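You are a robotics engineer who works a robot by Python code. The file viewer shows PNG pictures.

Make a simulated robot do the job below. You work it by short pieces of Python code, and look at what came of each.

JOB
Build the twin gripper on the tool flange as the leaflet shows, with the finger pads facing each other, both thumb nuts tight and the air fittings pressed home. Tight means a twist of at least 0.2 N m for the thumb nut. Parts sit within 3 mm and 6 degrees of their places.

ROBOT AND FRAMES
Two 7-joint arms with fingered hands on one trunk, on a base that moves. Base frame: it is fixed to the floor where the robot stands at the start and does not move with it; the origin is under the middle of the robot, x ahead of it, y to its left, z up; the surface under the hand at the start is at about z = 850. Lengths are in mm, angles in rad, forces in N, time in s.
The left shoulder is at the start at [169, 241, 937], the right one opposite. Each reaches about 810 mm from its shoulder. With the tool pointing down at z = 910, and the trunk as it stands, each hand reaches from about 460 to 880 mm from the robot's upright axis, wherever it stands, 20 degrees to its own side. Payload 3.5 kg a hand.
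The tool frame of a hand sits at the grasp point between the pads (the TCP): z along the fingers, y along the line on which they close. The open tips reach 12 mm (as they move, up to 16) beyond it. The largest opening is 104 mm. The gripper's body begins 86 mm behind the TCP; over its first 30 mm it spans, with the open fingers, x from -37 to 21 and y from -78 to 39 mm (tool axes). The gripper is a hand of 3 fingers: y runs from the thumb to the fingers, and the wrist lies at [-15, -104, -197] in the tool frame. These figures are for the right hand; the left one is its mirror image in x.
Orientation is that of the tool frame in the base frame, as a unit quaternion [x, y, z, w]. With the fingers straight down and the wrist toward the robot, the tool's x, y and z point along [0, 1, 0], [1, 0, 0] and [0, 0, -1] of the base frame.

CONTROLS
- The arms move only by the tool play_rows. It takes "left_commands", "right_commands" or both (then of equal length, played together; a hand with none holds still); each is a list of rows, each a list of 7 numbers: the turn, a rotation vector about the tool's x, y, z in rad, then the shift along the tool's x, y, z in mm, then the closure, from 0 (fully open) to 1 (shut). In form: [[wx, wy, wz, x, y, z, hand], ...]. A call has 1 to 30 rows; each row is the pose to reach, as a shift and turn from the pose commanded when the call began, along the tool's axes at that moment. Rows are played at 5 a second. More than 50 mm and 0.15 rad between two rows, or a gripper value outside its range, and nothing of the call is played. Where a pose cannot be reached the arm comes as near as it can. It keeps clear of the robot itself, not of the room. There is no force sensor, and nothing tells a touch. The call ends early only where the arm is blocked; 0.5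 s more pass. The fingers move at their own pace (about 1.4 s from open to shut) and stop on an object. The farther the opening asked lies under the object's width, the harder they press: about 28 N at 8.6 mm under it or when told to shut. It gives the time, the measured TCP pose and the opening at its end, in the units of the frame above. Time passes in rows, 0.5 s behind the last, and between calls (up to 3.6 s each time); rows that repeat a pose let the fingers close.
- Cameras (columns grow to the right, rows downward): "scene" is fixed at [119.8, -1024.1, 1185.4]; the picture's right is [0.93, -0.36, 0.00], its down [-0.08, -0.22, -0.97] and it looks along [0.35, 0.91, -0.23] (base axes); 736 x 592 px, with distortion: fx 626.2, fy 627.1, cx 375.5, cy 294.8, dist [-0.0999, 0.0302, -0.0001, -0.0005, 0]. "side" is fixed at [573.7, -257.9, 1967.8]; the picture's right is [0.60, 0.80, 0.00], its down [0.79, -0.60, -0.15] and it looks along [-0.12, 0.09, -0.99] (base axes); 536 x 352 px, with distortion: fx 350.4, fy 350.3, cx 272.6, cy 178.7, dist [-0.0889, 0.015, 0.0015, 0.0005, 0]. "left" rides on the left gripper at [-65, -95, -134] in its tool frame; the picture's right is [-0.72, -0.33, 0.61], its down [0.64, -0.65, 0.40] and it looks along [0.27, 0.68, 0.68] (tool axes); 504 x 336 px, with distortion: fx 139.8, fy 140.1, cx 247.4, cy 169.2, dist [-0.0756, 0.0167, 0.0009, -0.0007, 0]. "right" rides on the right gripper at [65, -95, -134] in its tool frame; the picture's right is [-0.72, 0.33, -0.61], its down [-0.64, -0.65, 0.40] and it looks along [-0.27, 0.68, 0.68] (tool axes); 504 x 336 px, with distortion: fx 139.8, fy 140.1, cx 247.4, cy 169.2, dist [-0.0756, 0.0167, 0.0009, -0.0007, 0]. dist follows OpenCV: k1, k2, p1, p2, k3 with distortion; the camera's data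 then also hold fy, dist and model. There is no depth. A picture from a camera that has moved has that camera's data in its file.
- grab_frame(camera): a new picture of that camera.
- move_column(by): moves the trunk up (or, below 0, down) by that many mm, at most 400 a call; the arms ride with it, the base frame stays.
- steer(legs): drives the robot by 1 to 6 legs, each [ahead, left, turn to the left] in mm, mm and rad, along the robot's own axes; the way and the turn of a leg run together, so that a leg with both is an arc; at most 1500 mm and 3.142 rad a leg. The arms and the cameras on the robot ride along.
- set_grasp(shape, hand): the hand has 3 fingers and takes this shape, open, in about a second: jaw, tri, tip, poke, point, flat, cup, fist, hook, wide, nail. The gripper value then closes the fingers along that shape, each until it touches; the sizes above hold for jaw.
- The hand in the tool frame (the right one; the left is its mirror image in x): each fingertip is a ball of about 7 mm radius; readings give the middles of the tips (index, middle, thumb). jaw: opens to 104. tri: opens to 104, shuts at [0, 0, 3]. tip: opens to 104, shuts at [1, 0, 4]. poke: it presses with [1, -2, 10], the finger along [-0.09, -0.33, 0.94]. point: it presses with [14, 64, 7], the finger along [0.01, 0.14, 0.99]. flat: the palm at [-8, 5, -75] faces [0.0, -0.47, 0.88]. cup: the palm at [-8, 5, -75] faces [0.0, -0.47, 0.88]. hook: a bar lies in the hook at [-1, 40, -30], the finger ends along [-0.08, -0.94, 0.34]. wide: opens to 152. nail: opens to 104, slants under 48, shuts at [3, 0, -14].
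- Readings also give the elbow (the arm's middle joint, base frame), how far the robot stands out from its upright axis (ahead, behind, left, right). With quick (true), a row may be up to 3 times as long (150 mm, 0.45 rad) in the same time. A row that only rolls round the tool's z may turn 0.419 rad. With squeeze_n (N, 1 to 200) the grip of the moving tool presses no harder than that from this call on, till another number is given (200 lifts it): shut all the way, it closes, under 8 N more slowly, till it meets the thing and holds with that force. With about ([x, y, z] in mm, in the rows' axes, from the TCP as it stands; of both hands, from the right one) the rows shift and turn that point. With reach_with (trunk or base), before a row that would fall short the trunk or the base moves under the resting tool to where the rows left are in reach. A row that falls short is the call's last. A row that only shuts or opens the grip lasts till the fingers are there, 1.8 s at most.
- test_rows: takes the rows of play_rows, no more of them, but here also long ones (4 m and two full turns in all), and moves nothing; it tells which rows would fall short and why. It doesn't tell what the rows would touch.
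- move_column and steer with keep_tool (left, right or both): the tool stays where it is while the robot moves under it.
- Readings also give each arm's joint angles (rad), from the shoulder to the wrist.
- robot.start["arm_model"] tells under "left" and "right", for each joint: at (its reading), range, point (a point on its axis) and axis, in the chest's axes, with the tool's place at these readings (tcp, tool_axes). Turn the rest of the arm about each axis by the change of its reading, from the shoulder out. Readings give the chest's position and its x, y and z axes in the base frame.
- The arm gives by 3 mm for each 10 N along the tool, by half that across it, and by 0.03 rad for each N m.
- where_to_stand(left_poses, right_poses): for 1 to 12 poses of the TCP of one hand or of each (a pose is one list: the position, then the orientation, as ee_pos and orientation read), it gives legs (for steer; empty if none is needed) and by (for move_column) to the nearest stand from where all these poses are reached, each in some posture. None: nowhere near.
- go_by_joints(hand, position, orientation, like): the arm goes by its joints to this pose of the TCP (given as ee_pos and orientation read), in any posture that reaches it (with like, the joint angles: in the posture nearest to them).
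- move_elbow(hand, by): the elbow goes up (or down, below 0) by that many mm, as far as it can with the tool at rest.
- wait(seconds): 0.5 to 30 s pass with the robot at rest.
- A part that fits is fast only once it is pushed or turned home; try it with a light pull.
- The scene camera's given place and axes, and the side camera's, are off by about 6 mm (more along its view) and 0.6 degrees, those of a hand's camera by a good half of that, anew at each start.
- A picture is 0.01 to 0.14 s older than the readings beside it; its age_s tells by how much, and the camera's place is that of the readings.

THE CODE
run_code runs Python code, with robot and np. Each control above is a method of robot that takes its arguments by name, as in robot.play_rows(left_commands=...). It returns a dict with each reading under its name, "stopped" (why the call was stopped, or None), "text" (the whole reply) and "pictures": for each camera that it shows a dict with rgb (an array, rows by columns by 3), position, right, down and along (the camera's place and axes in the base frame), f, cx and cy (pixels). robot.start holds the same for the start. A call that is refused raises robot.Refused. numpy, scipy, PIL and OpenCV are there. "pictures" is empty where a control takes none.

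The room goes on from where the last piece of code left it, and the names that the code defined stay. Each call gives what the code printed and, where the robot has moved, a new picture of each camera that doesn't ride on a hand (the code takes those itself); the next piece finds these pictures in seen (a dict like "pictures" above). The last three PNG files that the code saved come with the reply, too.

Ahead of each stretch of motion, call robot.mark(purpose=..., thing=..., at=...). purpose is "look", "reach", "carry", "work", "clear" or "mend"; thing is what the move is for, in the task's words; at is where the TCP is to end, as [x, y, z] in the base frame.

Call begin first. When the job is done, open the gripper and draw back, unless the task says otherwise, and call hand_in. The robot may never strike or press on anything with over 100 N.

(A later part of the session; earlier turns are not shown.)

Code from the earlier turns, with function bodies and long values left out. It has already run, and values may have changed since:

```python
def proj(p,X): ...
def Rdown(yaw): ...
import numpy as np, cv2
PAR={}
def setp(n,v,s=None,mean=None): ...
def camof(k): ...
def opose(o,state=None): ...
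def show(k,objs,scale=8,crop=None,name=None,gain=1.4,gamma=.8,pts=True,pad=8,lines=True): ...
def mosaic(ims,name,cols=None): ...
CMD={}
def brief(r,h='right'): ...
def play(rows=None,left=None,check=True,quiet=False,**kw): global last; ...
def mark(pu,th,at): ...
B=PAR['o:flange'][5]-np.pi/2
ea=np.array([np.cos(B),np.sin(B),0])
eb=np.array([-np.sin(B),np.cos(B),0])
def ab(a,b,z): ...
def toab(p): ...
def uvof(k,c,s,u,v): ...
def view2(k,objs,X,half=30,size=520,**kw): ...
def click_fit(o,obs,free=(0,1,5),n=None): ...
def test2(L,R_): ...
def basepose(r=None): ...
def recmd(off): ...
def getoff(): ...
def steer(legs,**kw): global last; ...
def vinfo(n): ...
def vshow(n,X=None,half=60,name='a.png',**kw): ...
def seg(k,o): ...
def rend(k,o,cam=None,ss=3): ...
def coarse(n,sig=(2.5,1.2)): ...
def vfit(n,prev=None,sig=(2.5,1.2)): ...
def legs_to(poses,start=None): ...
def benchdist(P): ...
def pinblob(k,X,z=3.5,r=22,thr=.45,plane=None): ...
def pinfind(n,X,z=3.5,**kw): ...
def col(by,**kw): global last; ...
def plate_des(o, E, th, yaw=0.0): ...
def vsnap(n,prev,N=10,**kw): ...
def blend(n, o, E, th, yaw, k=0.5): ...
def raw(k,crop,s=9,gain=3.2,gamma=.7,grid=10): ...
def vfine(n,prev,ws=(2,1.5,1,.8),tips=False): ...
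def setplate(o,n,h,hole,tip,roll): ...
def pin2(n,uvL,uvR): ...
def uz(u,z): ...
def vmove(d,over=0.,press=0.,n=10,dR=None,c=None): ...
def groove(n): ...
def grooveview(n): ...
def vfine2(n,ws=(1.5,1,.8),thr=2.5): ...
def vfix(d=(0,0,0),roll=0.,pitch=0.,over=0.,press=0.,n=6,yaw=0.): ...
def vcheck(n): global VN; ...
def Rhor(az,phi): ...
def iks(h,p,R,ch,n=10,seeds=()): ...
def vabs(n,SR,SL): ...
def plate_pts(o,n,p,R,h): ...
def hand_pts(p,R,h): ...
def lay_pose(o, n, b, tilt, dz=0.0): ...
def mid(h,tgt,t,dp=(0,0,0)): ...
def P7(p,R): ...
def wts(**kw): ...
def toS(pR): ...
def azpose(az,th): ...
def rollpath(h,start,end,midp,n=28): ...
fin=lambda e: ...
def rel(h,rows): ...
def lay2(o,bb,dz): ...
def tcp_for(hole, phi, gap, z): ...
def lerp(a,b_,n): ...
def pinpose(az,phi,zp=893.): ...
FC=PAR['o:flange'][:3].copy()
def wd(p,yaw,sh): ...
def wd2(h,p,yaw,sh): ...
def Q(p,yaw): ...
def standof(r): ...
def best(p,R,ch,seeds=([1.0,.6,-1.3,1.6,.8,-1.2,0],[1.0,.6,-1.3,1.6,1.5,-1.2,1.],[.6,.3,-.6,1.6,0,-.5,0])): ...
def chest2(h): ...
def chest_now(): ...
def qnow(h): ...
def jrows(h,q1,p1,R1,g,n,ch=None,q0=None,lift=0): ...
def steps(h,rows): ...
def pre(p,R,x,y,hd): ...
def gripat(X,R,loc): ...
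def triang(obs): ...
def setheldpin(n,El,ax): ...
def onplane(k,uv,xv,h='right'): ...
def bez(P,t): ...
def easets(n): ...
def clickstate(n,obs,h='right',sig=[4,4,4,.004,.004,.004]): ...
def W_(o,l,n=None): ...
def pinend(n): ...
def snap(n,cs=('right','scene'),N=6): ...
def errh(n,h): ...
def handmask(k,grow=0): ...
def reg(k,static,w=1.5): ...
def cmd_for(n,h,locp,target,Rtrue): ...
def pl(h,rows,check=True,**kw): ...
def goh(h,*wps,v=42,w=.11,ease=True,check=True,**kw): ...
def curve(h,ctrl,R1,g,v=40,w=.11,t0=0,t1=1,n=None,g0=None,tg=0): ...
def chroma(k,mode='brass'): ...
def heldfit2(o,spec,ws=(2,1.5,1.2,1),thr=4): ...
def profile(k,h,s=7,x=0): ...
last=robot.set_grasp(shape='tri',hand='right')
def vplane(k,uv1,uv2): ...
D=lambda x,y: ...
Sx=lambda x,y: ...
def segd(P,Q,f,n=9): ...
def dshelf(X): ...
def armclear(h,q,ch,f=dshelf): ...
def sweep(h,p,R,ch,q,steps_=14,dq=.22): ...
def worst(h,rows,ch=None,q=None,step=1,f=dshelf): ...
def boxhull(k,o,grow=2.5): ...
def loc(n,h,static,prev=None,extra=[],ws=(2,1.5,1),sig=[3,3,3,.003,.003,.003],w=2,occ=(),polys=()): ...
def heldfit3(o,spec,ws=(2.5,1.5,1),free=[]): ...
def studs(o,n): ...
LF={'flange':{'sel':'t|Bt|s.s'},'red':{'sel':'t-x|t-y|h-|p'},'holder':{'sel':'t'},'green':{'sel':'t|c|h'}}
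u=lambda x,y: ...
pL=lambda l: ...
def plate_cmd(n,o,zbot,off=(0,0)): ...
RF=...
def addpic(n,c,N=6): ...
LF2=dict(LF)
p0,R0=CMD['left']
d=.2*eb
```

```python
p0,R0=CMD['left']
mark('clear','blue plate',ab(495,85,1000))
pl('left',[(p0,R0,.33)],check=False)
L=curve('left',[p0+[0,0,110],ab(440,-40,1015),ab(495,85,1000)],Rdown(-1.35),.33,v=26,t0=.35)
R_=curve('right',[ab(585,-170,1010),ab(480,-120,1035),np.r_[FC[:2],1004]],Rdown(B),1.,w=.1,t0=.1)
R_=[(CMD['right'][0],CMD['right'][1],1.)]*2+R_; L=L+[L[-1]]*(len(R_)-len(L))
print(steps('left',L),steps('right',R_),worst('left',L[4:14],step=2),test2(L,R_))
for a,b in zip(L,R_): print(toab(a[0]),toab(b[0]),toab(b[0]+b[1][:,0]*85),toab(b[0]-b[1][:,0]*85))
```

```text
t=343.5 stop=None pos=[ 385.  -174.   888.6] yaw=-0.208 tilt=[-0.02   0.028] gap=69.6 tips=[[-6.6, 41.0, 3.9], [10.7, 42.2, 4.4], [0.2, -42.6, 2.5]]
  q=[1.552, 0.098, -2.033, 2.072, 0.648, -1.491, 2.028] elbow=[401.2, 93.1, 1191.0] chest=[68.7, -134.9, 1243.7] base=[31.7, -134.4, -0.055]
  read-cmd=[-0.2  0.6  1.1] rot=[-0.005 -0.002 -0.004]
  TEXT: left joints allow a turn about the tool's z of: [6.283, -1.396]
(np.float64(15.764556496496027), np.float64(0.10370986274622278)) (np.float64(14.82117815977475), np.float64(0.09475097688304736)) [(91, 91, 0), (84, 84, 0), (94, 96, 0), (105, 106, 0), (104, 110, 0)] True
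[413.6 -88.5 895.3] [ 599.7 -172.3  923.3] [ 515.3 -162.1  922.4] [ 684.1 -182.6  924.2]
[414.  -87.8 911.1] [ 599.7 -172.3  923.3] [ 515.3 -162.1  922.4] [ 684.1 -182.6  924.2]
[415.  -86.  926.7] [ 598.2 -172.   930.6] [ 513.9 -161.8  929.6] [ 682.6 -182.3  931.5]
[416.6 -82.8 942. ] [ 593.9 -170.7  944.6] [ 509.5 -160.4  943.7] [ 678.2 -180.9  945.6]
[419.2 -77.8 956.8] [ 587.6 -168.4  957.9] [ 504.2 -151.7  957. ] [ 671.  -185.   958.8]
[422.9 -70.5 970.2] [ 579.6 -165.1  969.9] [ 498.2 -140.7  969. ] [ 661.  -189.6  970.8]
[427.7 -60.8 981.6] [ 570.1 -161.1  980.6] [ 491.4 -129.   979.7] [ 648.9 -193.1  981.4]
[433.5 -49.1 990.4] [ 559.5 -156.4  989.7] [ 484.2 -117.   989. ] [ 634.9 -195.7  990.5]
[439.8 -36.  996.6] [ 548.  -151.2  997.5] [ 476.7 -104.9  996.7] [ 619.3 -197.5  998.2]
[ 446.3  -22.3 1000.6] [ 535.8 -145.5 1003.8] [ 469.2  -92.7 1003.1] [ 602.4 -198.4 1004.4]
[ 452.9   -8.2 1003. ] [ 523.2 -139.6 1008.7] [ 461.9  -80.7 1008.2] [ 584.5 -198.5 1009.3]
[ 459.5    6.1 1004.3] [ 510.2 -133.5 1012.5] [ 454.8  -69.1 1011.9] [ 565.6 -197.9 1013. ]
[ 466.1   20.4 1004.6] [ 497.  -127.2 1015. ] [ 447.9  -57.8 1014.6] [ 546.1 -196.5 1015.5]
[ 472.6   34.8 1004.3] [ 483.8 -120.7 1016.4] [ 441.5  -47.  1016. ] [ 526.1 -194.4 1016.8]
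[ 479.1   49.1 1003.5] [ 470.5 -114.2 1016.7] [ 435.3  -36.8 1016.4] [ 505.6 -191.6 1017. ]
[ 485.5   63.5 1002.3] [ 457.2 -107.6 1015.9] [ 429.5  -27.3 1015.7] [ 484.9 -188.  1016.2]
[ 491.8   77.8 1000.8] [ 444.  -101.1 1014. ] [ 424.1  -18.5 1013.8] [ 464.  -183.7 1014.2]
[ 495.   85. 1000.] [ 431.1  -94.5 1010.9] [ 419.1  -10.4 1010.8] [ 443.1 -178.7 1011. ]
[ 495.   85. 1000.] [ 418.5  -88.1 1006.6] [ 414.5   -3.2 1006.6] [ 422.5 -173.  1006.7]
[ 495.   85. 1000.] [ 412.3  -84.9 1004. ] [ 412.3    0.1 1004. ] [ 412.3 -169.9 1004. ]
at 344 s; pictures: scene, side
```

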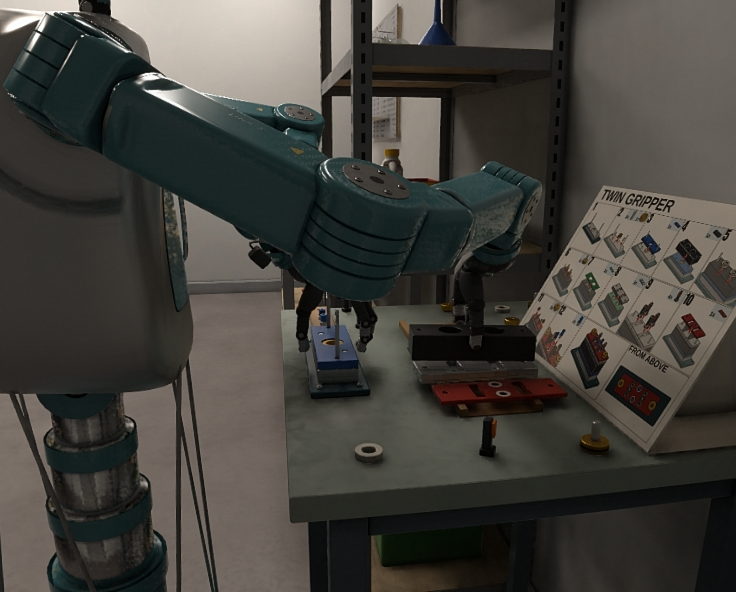

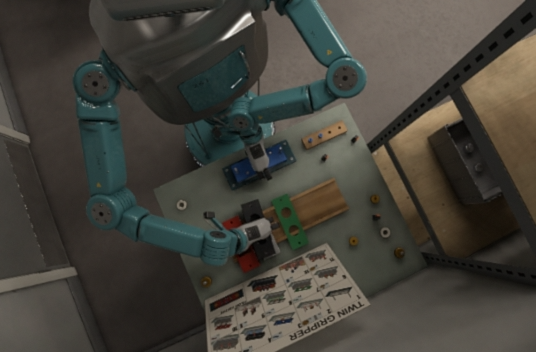

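```python
L=L[:18]; R2=R_[:2]*4+R_[2:]; L=L+[L[-1]]*(len(R2)-len(L))
mark('carry','black block',FC+[0,0,39])
play(R2,left=L); brief(last,'left')
snap('105',('left','right','scene','side'))
setp('o:blue',np.r_[FC+[0,0,11.8],0,0,PAR['o:flange'][5]],[1,1,1,.01,.01,.01])
setp('n:105:left',[0,1,2,0.002,0.002,0.003],[3,3,3,.003,.003,.003])
mosaic([show('105R',['flange','blue','hk','green','grey','holder'],3.2,crop=(60,40,350,336),gain=1.3),show('105L',['flange','blue','hk','green','grey','holder'],3.2,crop=(170,0,470,296),gain=1.3)],'a.png')
mosaic([view2('105S',['flange','blue','hk'],np.r_[FC[:2],950],65,950,gain=1.9)],'b.png')
```

```text
TEST: right hand would fall short: row 25, 26 (row 25: the arm would meet the other arm; short by 11.0 mm and 0.07 rad; the last pose is in reach with the trunk moved by -100.0 mm; with reach_with the robot looks for a place from which the rows are in reach)
Traceback (most recent call last):
  File "code221", line 3, in <module>
    play(R2,left=L); brief(last,'left')
    ~~~~^^^^^^^^^^^
  File "code21", line 25, in play
    if rows is not None and check and not test(rows): raise RuntimeError('not in reach')
                                                      ^^^^^^^^^^^^^^^^^^^^^^^^^^^^^^^^^^
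RuntimeError: not in reach
at 344 s; pictures: scene, side
```

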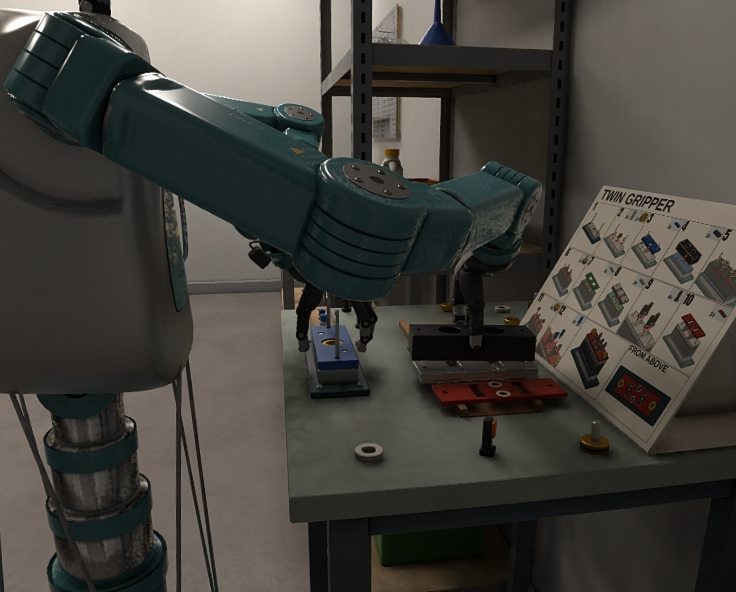

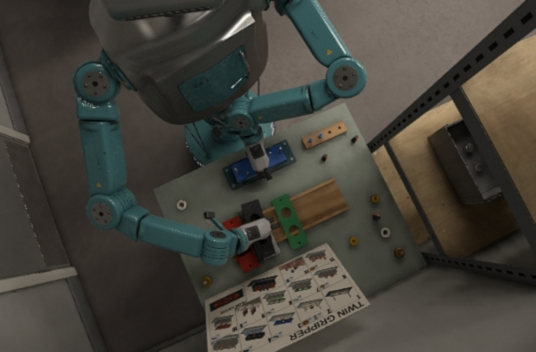

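```python
assert test2(L,R2)
play(R2,left=L,check=False); brief(last,'left')
snap('105',('left','right','scene','side'))
setp('o:blue',np.r_[FC+[0,0,11.8],0,0,PAR['o:flange'][5]],[1,1,1,.01,.01,.01])
setp('n:105:left',[0,1,2,0.002,0.002,0.003],[3,3,3,.003,.003,.003])
mosaic([show('105R',['flange','blue','hk','green','grey','holder'],3.2,crop=(60,40,350,336),gain=1.3),show('105L',['flange','blue','hk','green','grey','holder'],3.2,crop=(170,0,470,296),gain=1.3)],'a.png')
mosaic([view2('105S',['flange','blue','hk'],np.r_[FC[:2],950],65,950,gain=1.9)],'b.png')
```

```text
t=349.2 stop=None pos=[ 383.8 -169.7 1004. ] yaw=-0.208 tilt=[-0.003  0.   ] gap=48.3 tips=[[8.9, 31.7, 4.3], [-8.9, 32.6, 3.9], [0.2, -33.8, 2.8]]
  q=[1.475, 0.209, -1.578, 2.276, 0.833, -2.012, 2.061] elbow=[365.4, -427.5, 1182.9] chest=[68.7, -134.8, 1243.4] base=[31.8, -134.4, -0.055]
  read-cmd=[-1.  1.  0.] rot=[0.    0.003 0.006]
  TEXT: left joints allow a turn about the tool's z of: [2.793, -0.175] | right joints allow a turn about the tool's z of: [0.873, -4.887]
t=349.2 stop=None pos=[ 501.8  -21.3 1003. ] yaw=-1.354 tilt=[-0.002  0.002] gap=70.1 tips=[[-6.6, 41.0, 3.9], [10.7, 42.2, 4.4], [0.2, -42.6, 2.5]]
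  q=[1.836, 0.848, -1.929, 1.852, 1.908, -0.723, -0.483] elbow=[332.5, 301.3, 1267.7] chest=[68.7, -134.8, 1243.4] base=[31.8, -134.4, -0.055]
  read-cmd=[0. 1. 3.] rot=[ 0.002  0.002 -0.004]
  TEXT: left joints allow a turn about the tool's z of: [2.793, -0.175] | right joints allow a turn about the tool's z of: [0.873, -4.887]
at 349 s; pictures: scene, side, a.png, b.png
```

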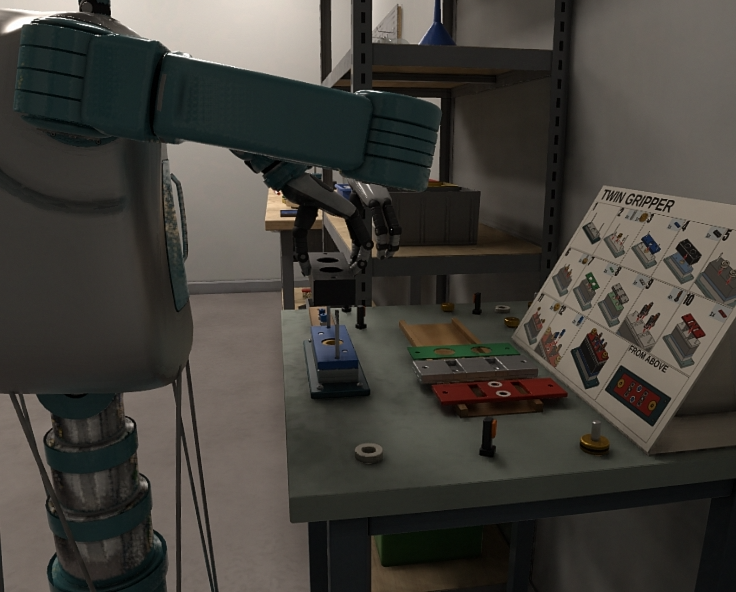

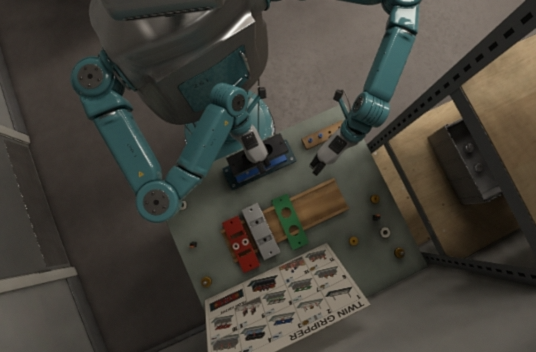

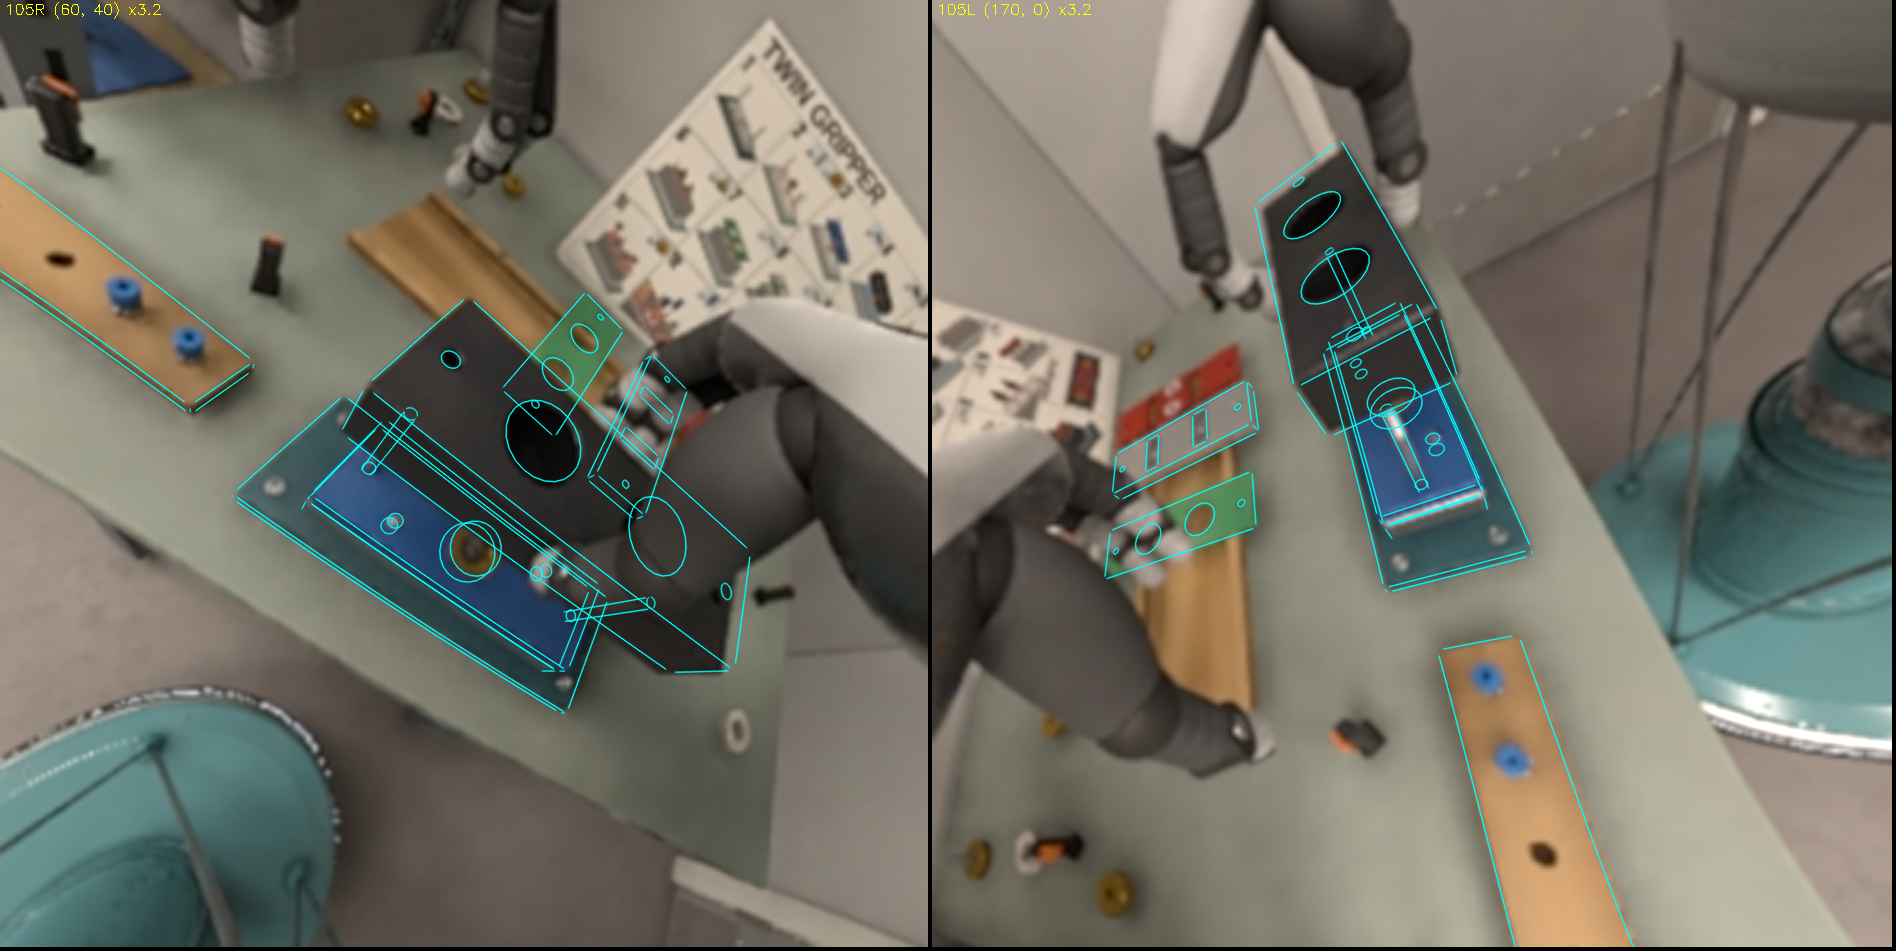

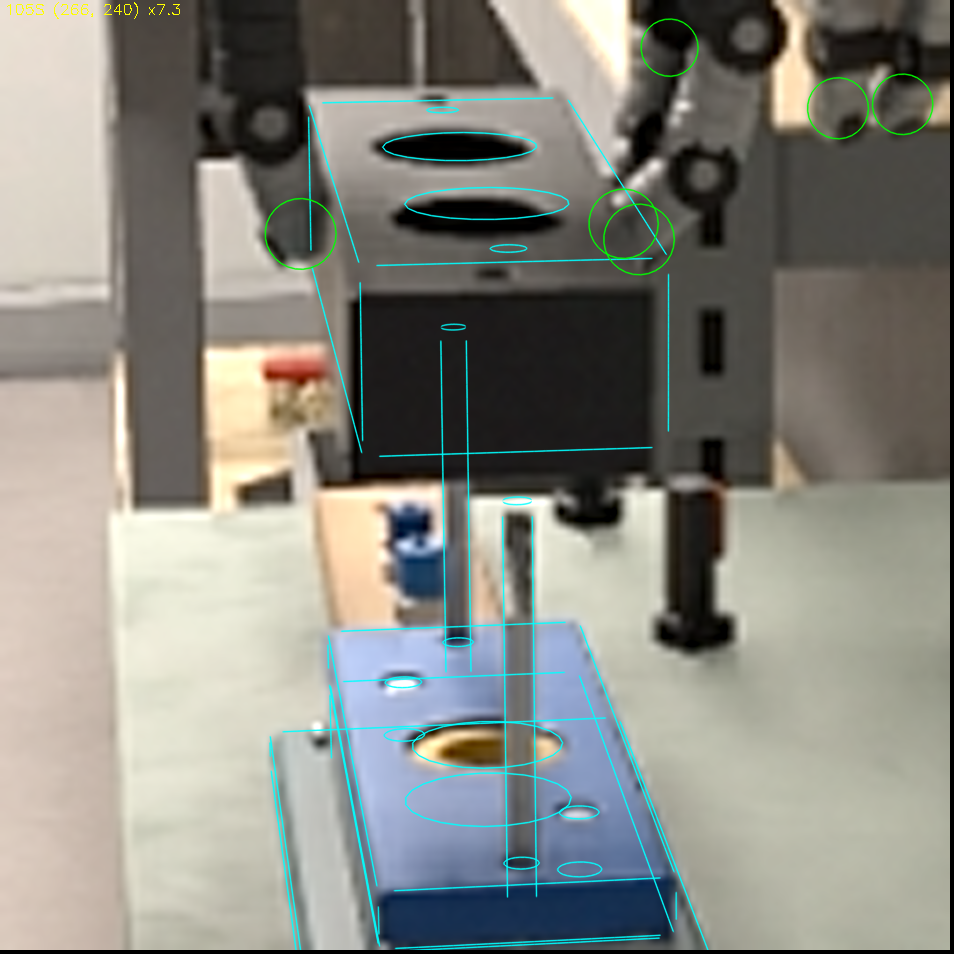

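```python
RF2={'flange':{'sel':'Bt'},'blue':{'sel':'t|c|d'},'holder':{'sel':'t'},'green':{'sel':'t|c|h'},'wrR':{}}
LF3={'flange':{'sel':'Bt|sLs'},'blue':{'sel':'t|d'},'holder':{'sel':'t'},'green':{'sel':'t|c|h'},'grey':{'sel':'t|h|p'},'red':{'sel':'t-x|t-y'}}
loc('105','right',RF2,prev=[0,0,0,0,0,0],occ=['hk']); loc('105','left',LF3,occ=['hk'])
p,R=opose('hk','105'); sx=-np.sign(R[:,0]@eb); sy=np.sign(R[:,1]@ea); u=lambda x,y:uvof('105S',(266,240),7.3077,x,y)
pR_=lambda l:proj(camof('105R'),p+R@np.array(l,float))[0]
setp('o:hk',PAR['o:hk'],[2,2,2,.08,.08,.05])
click_fit('hk',[('105S',u(492,274),[73*sx,0,0]),('105S',u(436,100),[-73*sx,0,0]),('105S',u(352,480),[85*sx,-28*sy,-35.7]),('105S',u(654,288),[85*sx,28*sy,0])]+[('105R',pR_(l),l) for l in([73,0,0],[-73,0,0])],free=(0,1,2,3,4,5),n='105')
heldfit3('hk',{'105R':'t|c|h|b|v','105S':'t|b|v|c|h','105L':'t|b|v|c|h'},ws=(2.5,1.5,1)); studs('hk','105')
mosaic([show('105R',['flange','blue','hk'],4,crop=(120,120,320,280),gain=1.3),show('105L',['flange','blue','hk'],4.4,crop=(250,30,380,190),gain=1.3),view2('105S',['hk'],np.r_[FC[:2],990],40,560,gain=1.9)],'a.png')
```

```text
true 105 right [ 383.12 -169.21 1004.78] true-cmd [-1.7   1.48  0.78] [-0.001 -0.002  0.007] n [ 0.003  0.458  0.677 -0.    -0.004  0.001] sd [0.21 0.17 0.17]
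true 105 left [ 503.04  -23.11 1004.18] true-cmd [ 1.29 -0.84  4.18] [ 0.01   0.009 -0.   ] n [ 0.913 -2.413  2.052  0.008  0.008  0.003] sd [0.23 0.2  0.19]
[ 1.001 -0.801  7.089 -0.022  0.039 -0.003] [ 1.1 -0.8 -0.  -0.  -0.2 -0.5  0.8 -0.7 -2.3  1.7  0.5  0.4]
hk [ 0.845 -0.444  6.339 -0.004  0.046 -0.005] [0.058 0.063 0.054 0.003 0.001 0.001]
 hole-stud [-2.4  1.9 90. ] hole-stud [-2.7  1.8 96.5] normal [ 0.003 -0.045  0.999]
at 349 s; pictures: a.png
```

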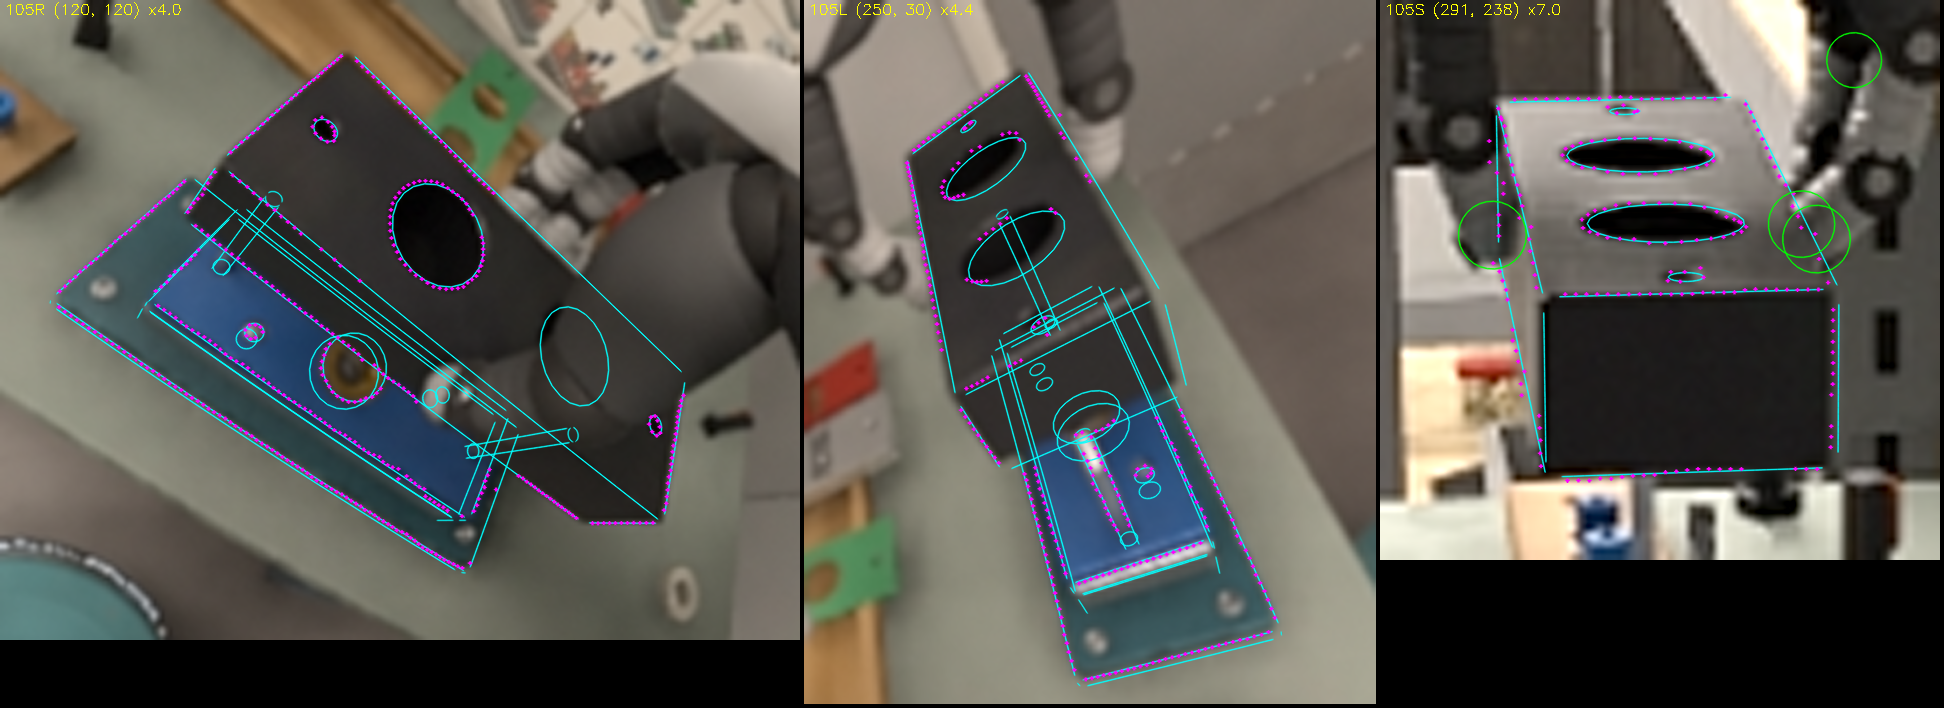

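```python
heldfit3('hk',{'105R':'t|c|h|b|v','105S':'t|b|v|c|h'},ws=(1.5,1,1)); studs('hk','105')
p1,R1=plate_cmd('105','hk',966.5); print(toab(p1)-toab(CMD['right'][0]))
goh('right',(p1+[0,0,3],R1,1.,5),(p1,R1,1.,5),w=.025)
snap('106',('left','right','scene'))
loc('106','right',RF2,prev='105',occ=['hk']); studs('hk','106')
setp('o:hk',PAR['o:hk'],[1,1,1,.02,.02,.02])
heldfit3('hk',{'106R':'t|c|h|b|v','106S':'t|b|v|c|h'},ws=(1.5,1,1)); studs('hk','106')
setp('n:106:left',PAR['n:105:left'],[3,3,3,.003,.003,.003]); loc('106','left',LF3,occ=['hk'],ws=(2,1.5,1,1))
mosaic([show('106L',['flange','hk'],6,crop=(250,30,380,190),gain=1.6,pts=False),view2('106S',['hk','flange'],np.r_[FC[:2],975],40,960,gain=1.9,pts=False)],'a.png')
```

```text
hk [ 0.746 -0.634  6.234 -0.002  0.046 -0.006] [0.061 0.069 0.058 0.003 0.001 0.001]
 hole-stud [-2.6  2.  89.9] hole-stud [-2.7  1.9 96.4] normal [ 0.    -0.045  0.999]
[ 2.6 -0.6 -8.8]
t=350.5 stop=None pos=[ 385.1 -170.7  995.4] yaw=-0.207 tilt=[-0.011 -0.047] gap=47.9 tips=[[8.9, 31.7, 4.3], [-7.7, 31.3, 4.5], [-0.1, -32.5, 3.4]]
  q=[1.583, 0.182, -1.691, 2.236, 0.908, -1.929, 2.122] elbow=[373.7, -417.8, 1211.6] chest=[68.6, -135.2, 1244.5] base=[31.7, -134.4, -0.055]
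  read-cmd=[-2.1  1.1  0.2] rot=[-0.004  0.002  0.008]
  TEXT: right joints allow a turn about the tool's z of: [0.873, -4.887]
true 106 right [ 385.09 -170.82  995.74] true-cmd [-2.16  1.03  0.58] [-0.005 -0.005  0.007] n [-0.216 -0.202  0.186 -0.002 -0.006  0.   ] sd [0.2  0.16 0.18]
 hole-stud [-0.3 -0.6 84.3] hole-stud [-0.2 -0.6 83.9] normal [-0.004  0.003  1.   ]
hk [ 0.85  -0.595  5.965 -0.013  0.059  0.017] [0.062 0.073 0.054 0.003 0.001 0.001]
 hole-stud [ 1.  -0.2 83.1] hole-stud [-2.2 -0.3 84.6] normal [ 0.006 -0.011  1.   ]
true 106 left [ 503.05  -23.48 1004.29] true-cmd [ 1.3  -1.21  4.29] [0.011 0.011 0.   ] n [ 1.099 -2.883  2.194  0.009  0.01   0.003] sd [0.25 0.21 0.19]
at 350 s; pictures: scene, side, a.png
```

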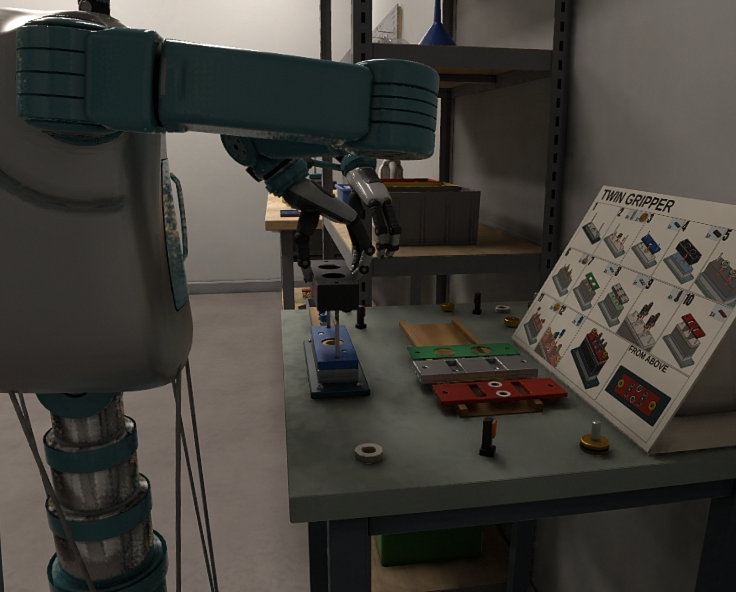

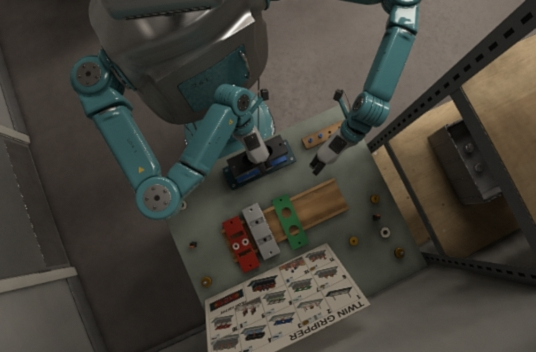

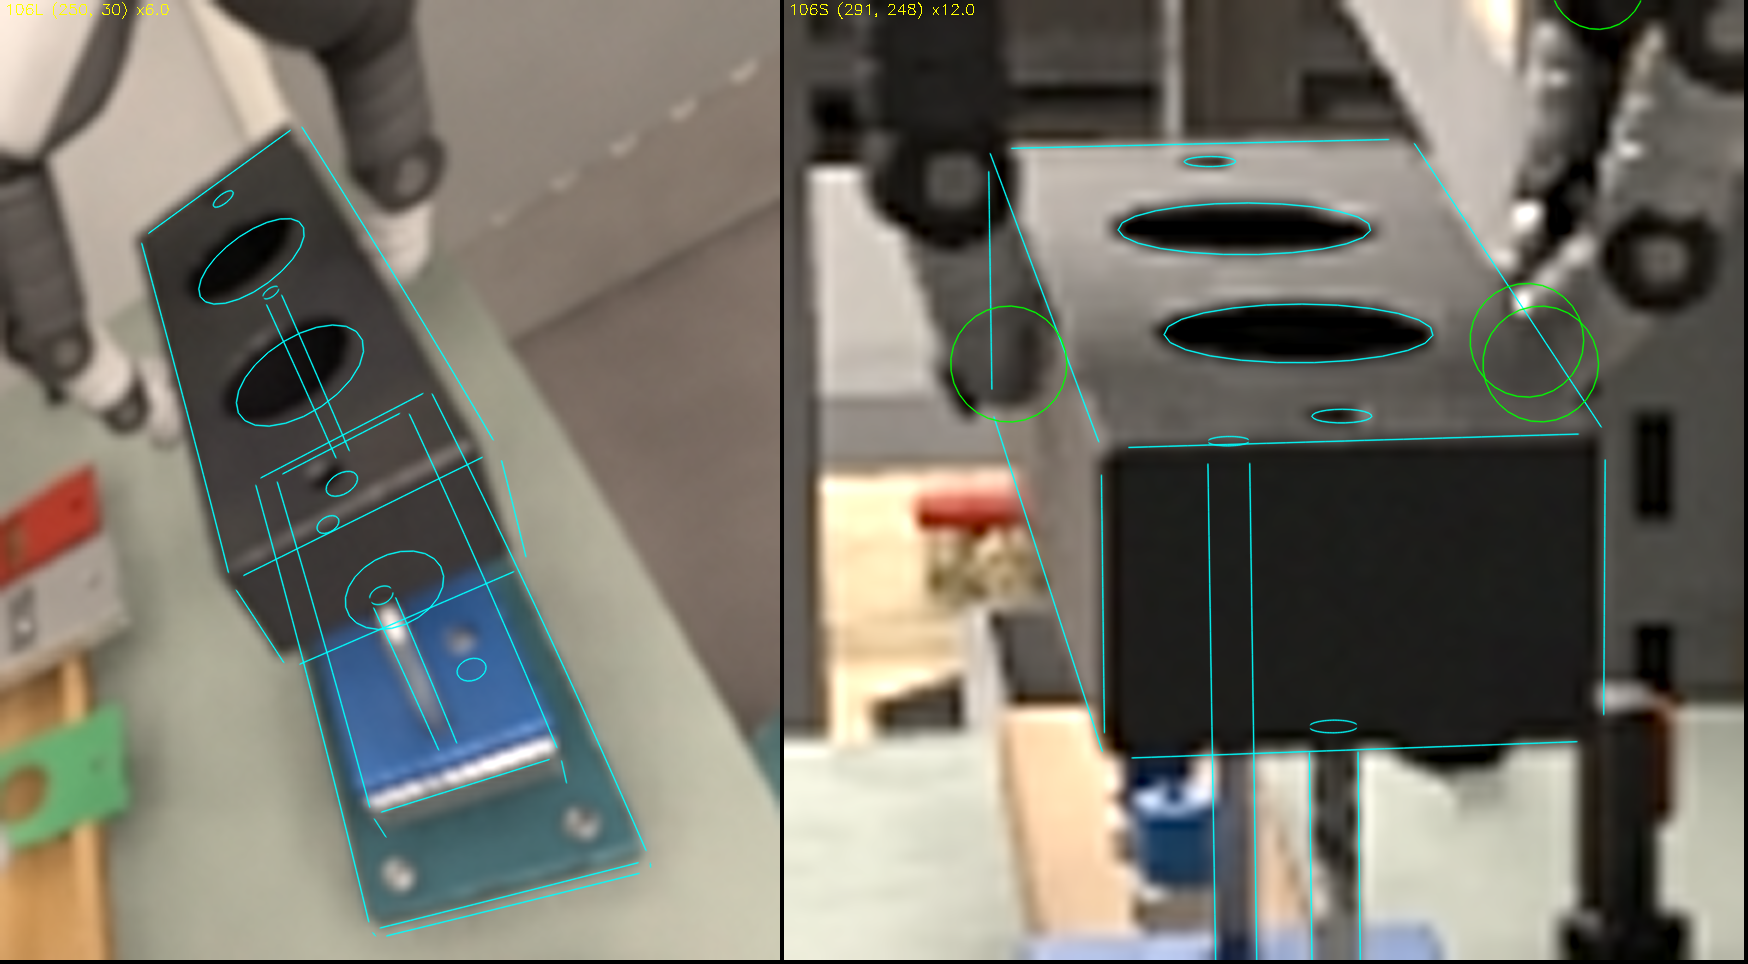

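```python
p1,R1=plate_cmd('106','hk',968); print(toab(p1)-toab(CMD['right'][0]))
p0,R0=CMD['right']
pl('right',[(p0+[0,0,2],R0,1.),(p1,R1,1.)])
snap('107',('left','right','scene'))
loc('107','right',RF2,prev='106',occ=['hk']); studs('hk','107')
setp('o:hk',PAR['o:hk'],[1,1,1,.02,.02,.02])
heldfit3('hk',{'107R':'t|c|h|b|v','107S':'t|b|v|c|h'},ws=(1.5,1,1)); studs('hk','107')
setp('n:107:left',[0,1,2,0.002,0.002,0.003],[1.5,1.5,1.5,.002,.002,.002])
mosaic([show('107L',['flange','hk','blue','holder','fitL','fitR'],4,crop=(230,30,400,280),gain=1.6,pts=False),view2('107S',['hk','flange'],np.r_[FC[:2],975],40,960,gain=1.9,pts=False)],'a.png')
```

```text
[0.4 0.5 1.9]
t=351.3 stop=None pos=[ 386.4 -170.1  996.6] yaw=-0.232 tilt=[-0.003 -0.054] gap=47.9 tips=[[8.9, 31.7, 4.3], [-7.7, 31.3, 4.5], [-0.1, -32.5, 3.4]]
  q=[1.639, 0.159, -1.728, 2.222, 0.956, -1.902, 2.176] elbow=[374.8, -411.2, 1227.2] chest=[68.8, -135.2, 1244.4] base=[31.7, -134.4, -0.055]
  read-cmd=[-1.3  1.3 -0.5] rot=[ 0.002 -0.003  0.005]
  TEXT: right joints allow a turn about the tool's z of: [0.873, -4.887]
true 107 right [ 385.57 -170.2   997.16] true-cmd [-2.17  1.19  0.04] [-0.002 -0.009  0.006] n [-0.789  0.213  0.884 -0.003 -0.008  0.002] sd [0.18 0.16 0.19]
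 hole-stud [ 0.   0.3 84.9] hole-stud [ 0.1  0.3 85.6] normal [-0.004 -0.004  1.   ]
hk [ 0.778 -0.359  6.52  -0.018  0.053  0.02 ] [0.067 0.069 0.058 0.003 0.001 0.001]
 hole-stud [ 0.2  0.2 86. ] hole-stud [-0.1  0.2 85.7] normal [0.002 0.002 1.   ]
at 351 s; pictures: scene, side, a.png
```

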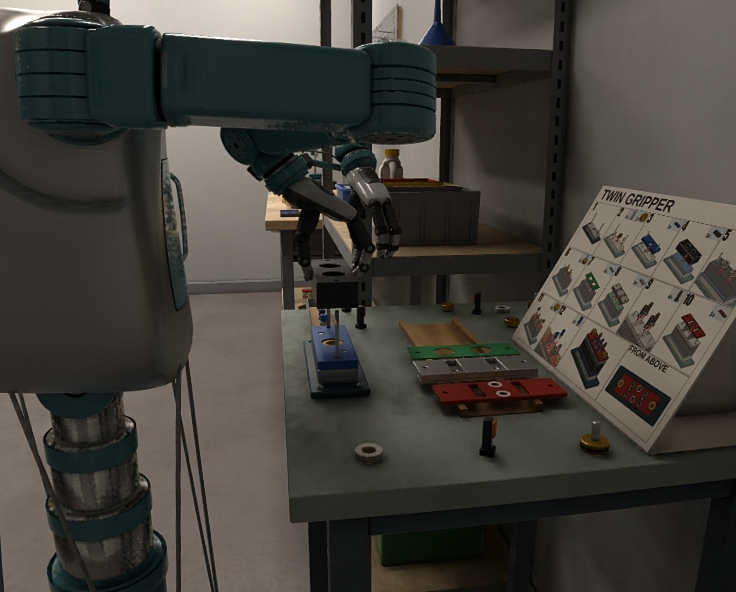

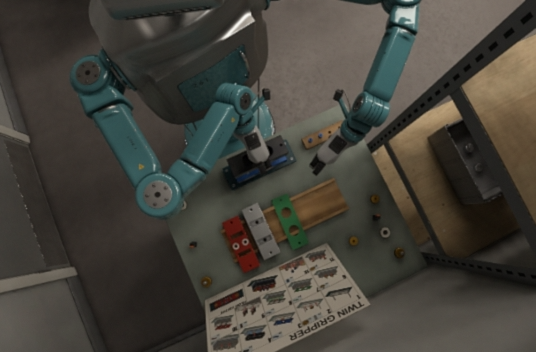

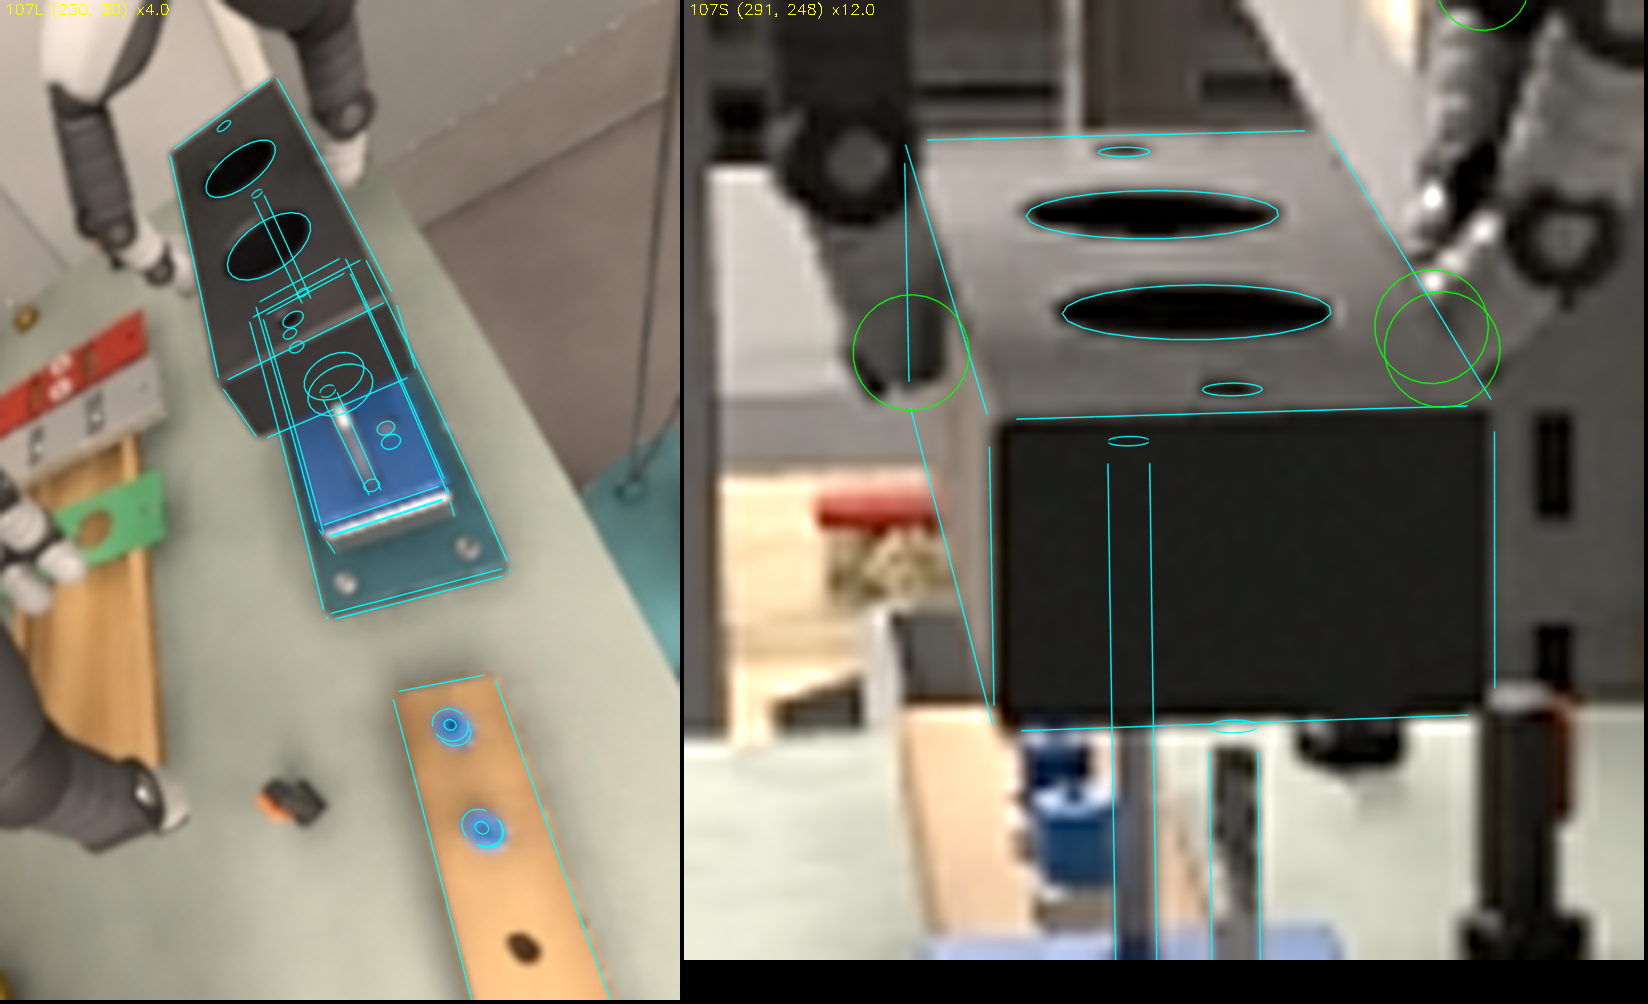

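```python
p0,R0=CMD['right']
pl('right',[(p0+[0,0,-z],R0,1.) for z in (2.5,5.5,9.5,16)])
snap('108',('right','scene'))
loc('108','right',RF2,prev='107',occ=['hk']); studs('hk','108')
setp('o:hk',PAR['o:hk'],[1,1,1,.02,.02,.02])
heldfit3('hk',{'108R':'t|c|h|b|v','108S':'t|b|v|c|h'},ws=(2,1.5,1)); studs('hk','108')
mosaic([show('108R',['flange','blue','hk'],4,crop=(120,120,320,280),gain=1.3),view2('108S',['hk','flange'],np.r_[FC[:2],965],40,640,gain=1.9,pts=False)],'a.png')
```

```text
t=352.5 stop=None pos=[ 386.6 -170.4  980.1] yaw=-0.232 tilt=[-0.005 -0.052] gap=48.2 tips=[[8.9, 31.7, 4.3], [-7.7, 31.3, 4.5], [-0.4, -33.7, 2.6]]
  q=[1.737, 0.127, -1.85, 2.217, 0.995, -1.784, 2.264] elbow=[378.4, -403.7, 1250.3] chest=[69.7, -134.8, 1240.7] base=[31.7, -134.4, -0.055]
  read-cmd=[-1.1  1.  -1. ] rot=[ 0.003 -0.001  0.005]
  TEXT: right joints allow a turn about the tool's z of: [0.873, -1.571]
true 108 right [ 386.15 -170.13  980.72] true-cmd [-1.59  1.26 -0.4 ] [-0.004 -0.008  0.005] n [-0.348  0.604  0.671 -0.006 -0.007 -0.   ] sd [0.16 0.17 0.21]
 hole-stud [ 0.7  0.3 69.7] hole-stud [ 0.5  0.3 69.1] normal [0.003 0.004 1.   ]
hk [ 1.041 -0.519  6.079 -0.02   0.084  0.018] [0.06  0.069 0.065 0.003 0.001 0.001]
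 hole-stud [ 0.3  1.1 67. ] hole-stud [ 0.5  1.1 70.9] normal [ 0.004 -0.027  1.   ]
at 352 s; pictures: scene, side, a.png
```

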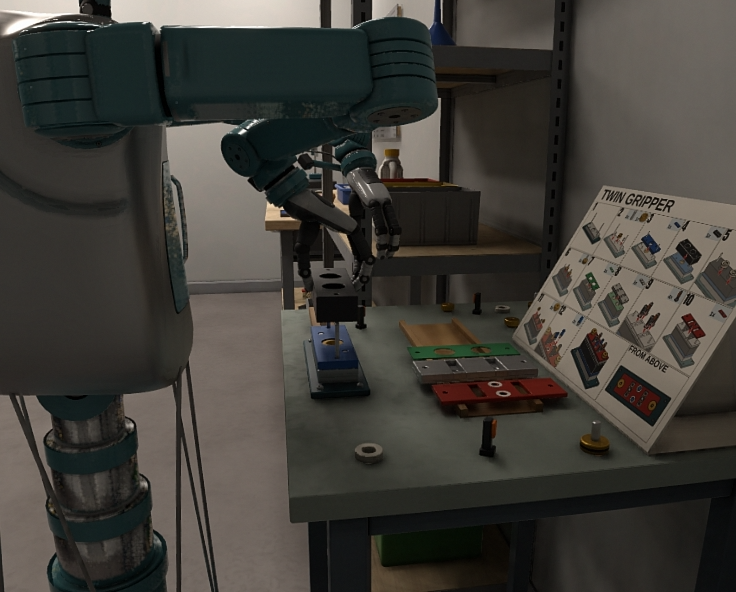

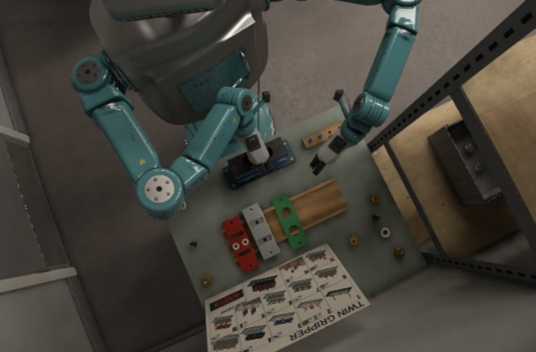

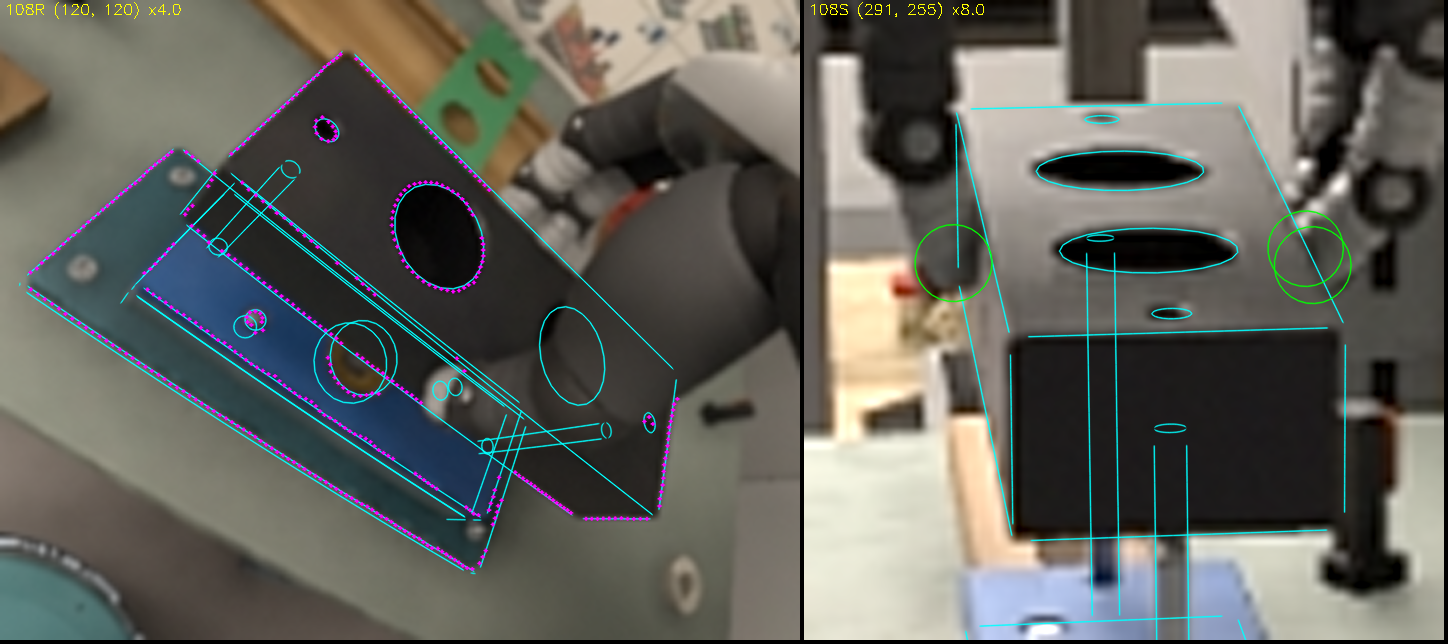

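```python
p1,R1=plate_cmd('108','hk',895.0); p0,R0=CMD['right']; print(toab(p1)-toab(p0))
rows=[(np.r_[p1[:2],p0[2]+(p1[2]-p0[2])*f],R1,1.) for f in (.12,.33,.55,.76,.92,1)]
pl('right',rows)
snap('109',('right','scene'))
loc('109','right',{'flange':{'sel':'Bt'},'holder':{'sel':'t'},'green':{'sel':'t|c|h'},'wrR':{}},prev='108',occ=['hk']); studs('hk','109')
setp('o:hk',PAR['o:hk'],[1,1,1,.03,.03,.02])
heldfit3('hk',{'109R':'t|c|h','109S':'t|v|c|h'},ws=(2.5,1.5,1)); studs('hk','109')
mosaic([show('109R',['flange','hk'],4,crop=(120,120,320,280),gain=1.3),view2('109S',['hk'],np.r_[FC[:2],915],40,640,gain=1.9,pts=False)],'a.png')
```

```text
[ -0.5  -0.3 -56.1]
t=354.1 stop=None pos=[ 385.9 -171.4  925.4] yaw=-0.226 tilt=[-0.005 -0.081] gap=48.6 tips=[[8.9, 31.7, 4.3], [-7.7, 31.3, 4.5], [-0.4, -33.7, 2.6]]
  q=[1.641, 0.082, -1.979, 2.142, 0.871, -1.744, 2.29] elbow=[377.6, -388.8, 1216.4] chest=[70.0, -134.7, 1240.4] base=[31.8, -134.4, -0.055]
  read-cmd=[-1.3  0.2  0.4] rot=[ 0.001 -0.003  0.01 ]
  TEXT: right joints allow a turn about the tool's z of: [0.873, -1.571]
true 109 right [ 387.14 -170.09  925.07] true-cmd [-0.01  1.49  0.1 ] [-0.008 -0.002  0.007] n [ 1.73   1.569 -0.555 -0.009 -0.001 -0.002] sd [0.09 0.15 0.22]
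 hole-stud [ 1.5  0.4 13.7] hole-stud [ 1.2  0.4 13. ] normal [0.005 0.005 1.   ]
hk [ 0.853 -1.853  6.302 -0.019  0.089  0.008] [0.073 0.072 0.058 0.003 0.001 0.001]
 hole-stud [-0.6  0.8 13.5] hole-stud [ 0.6  0.8 13.5] normal [ 0.004 -0.     1.   ]
at 354 s; pictures: scene, side, a.png
```

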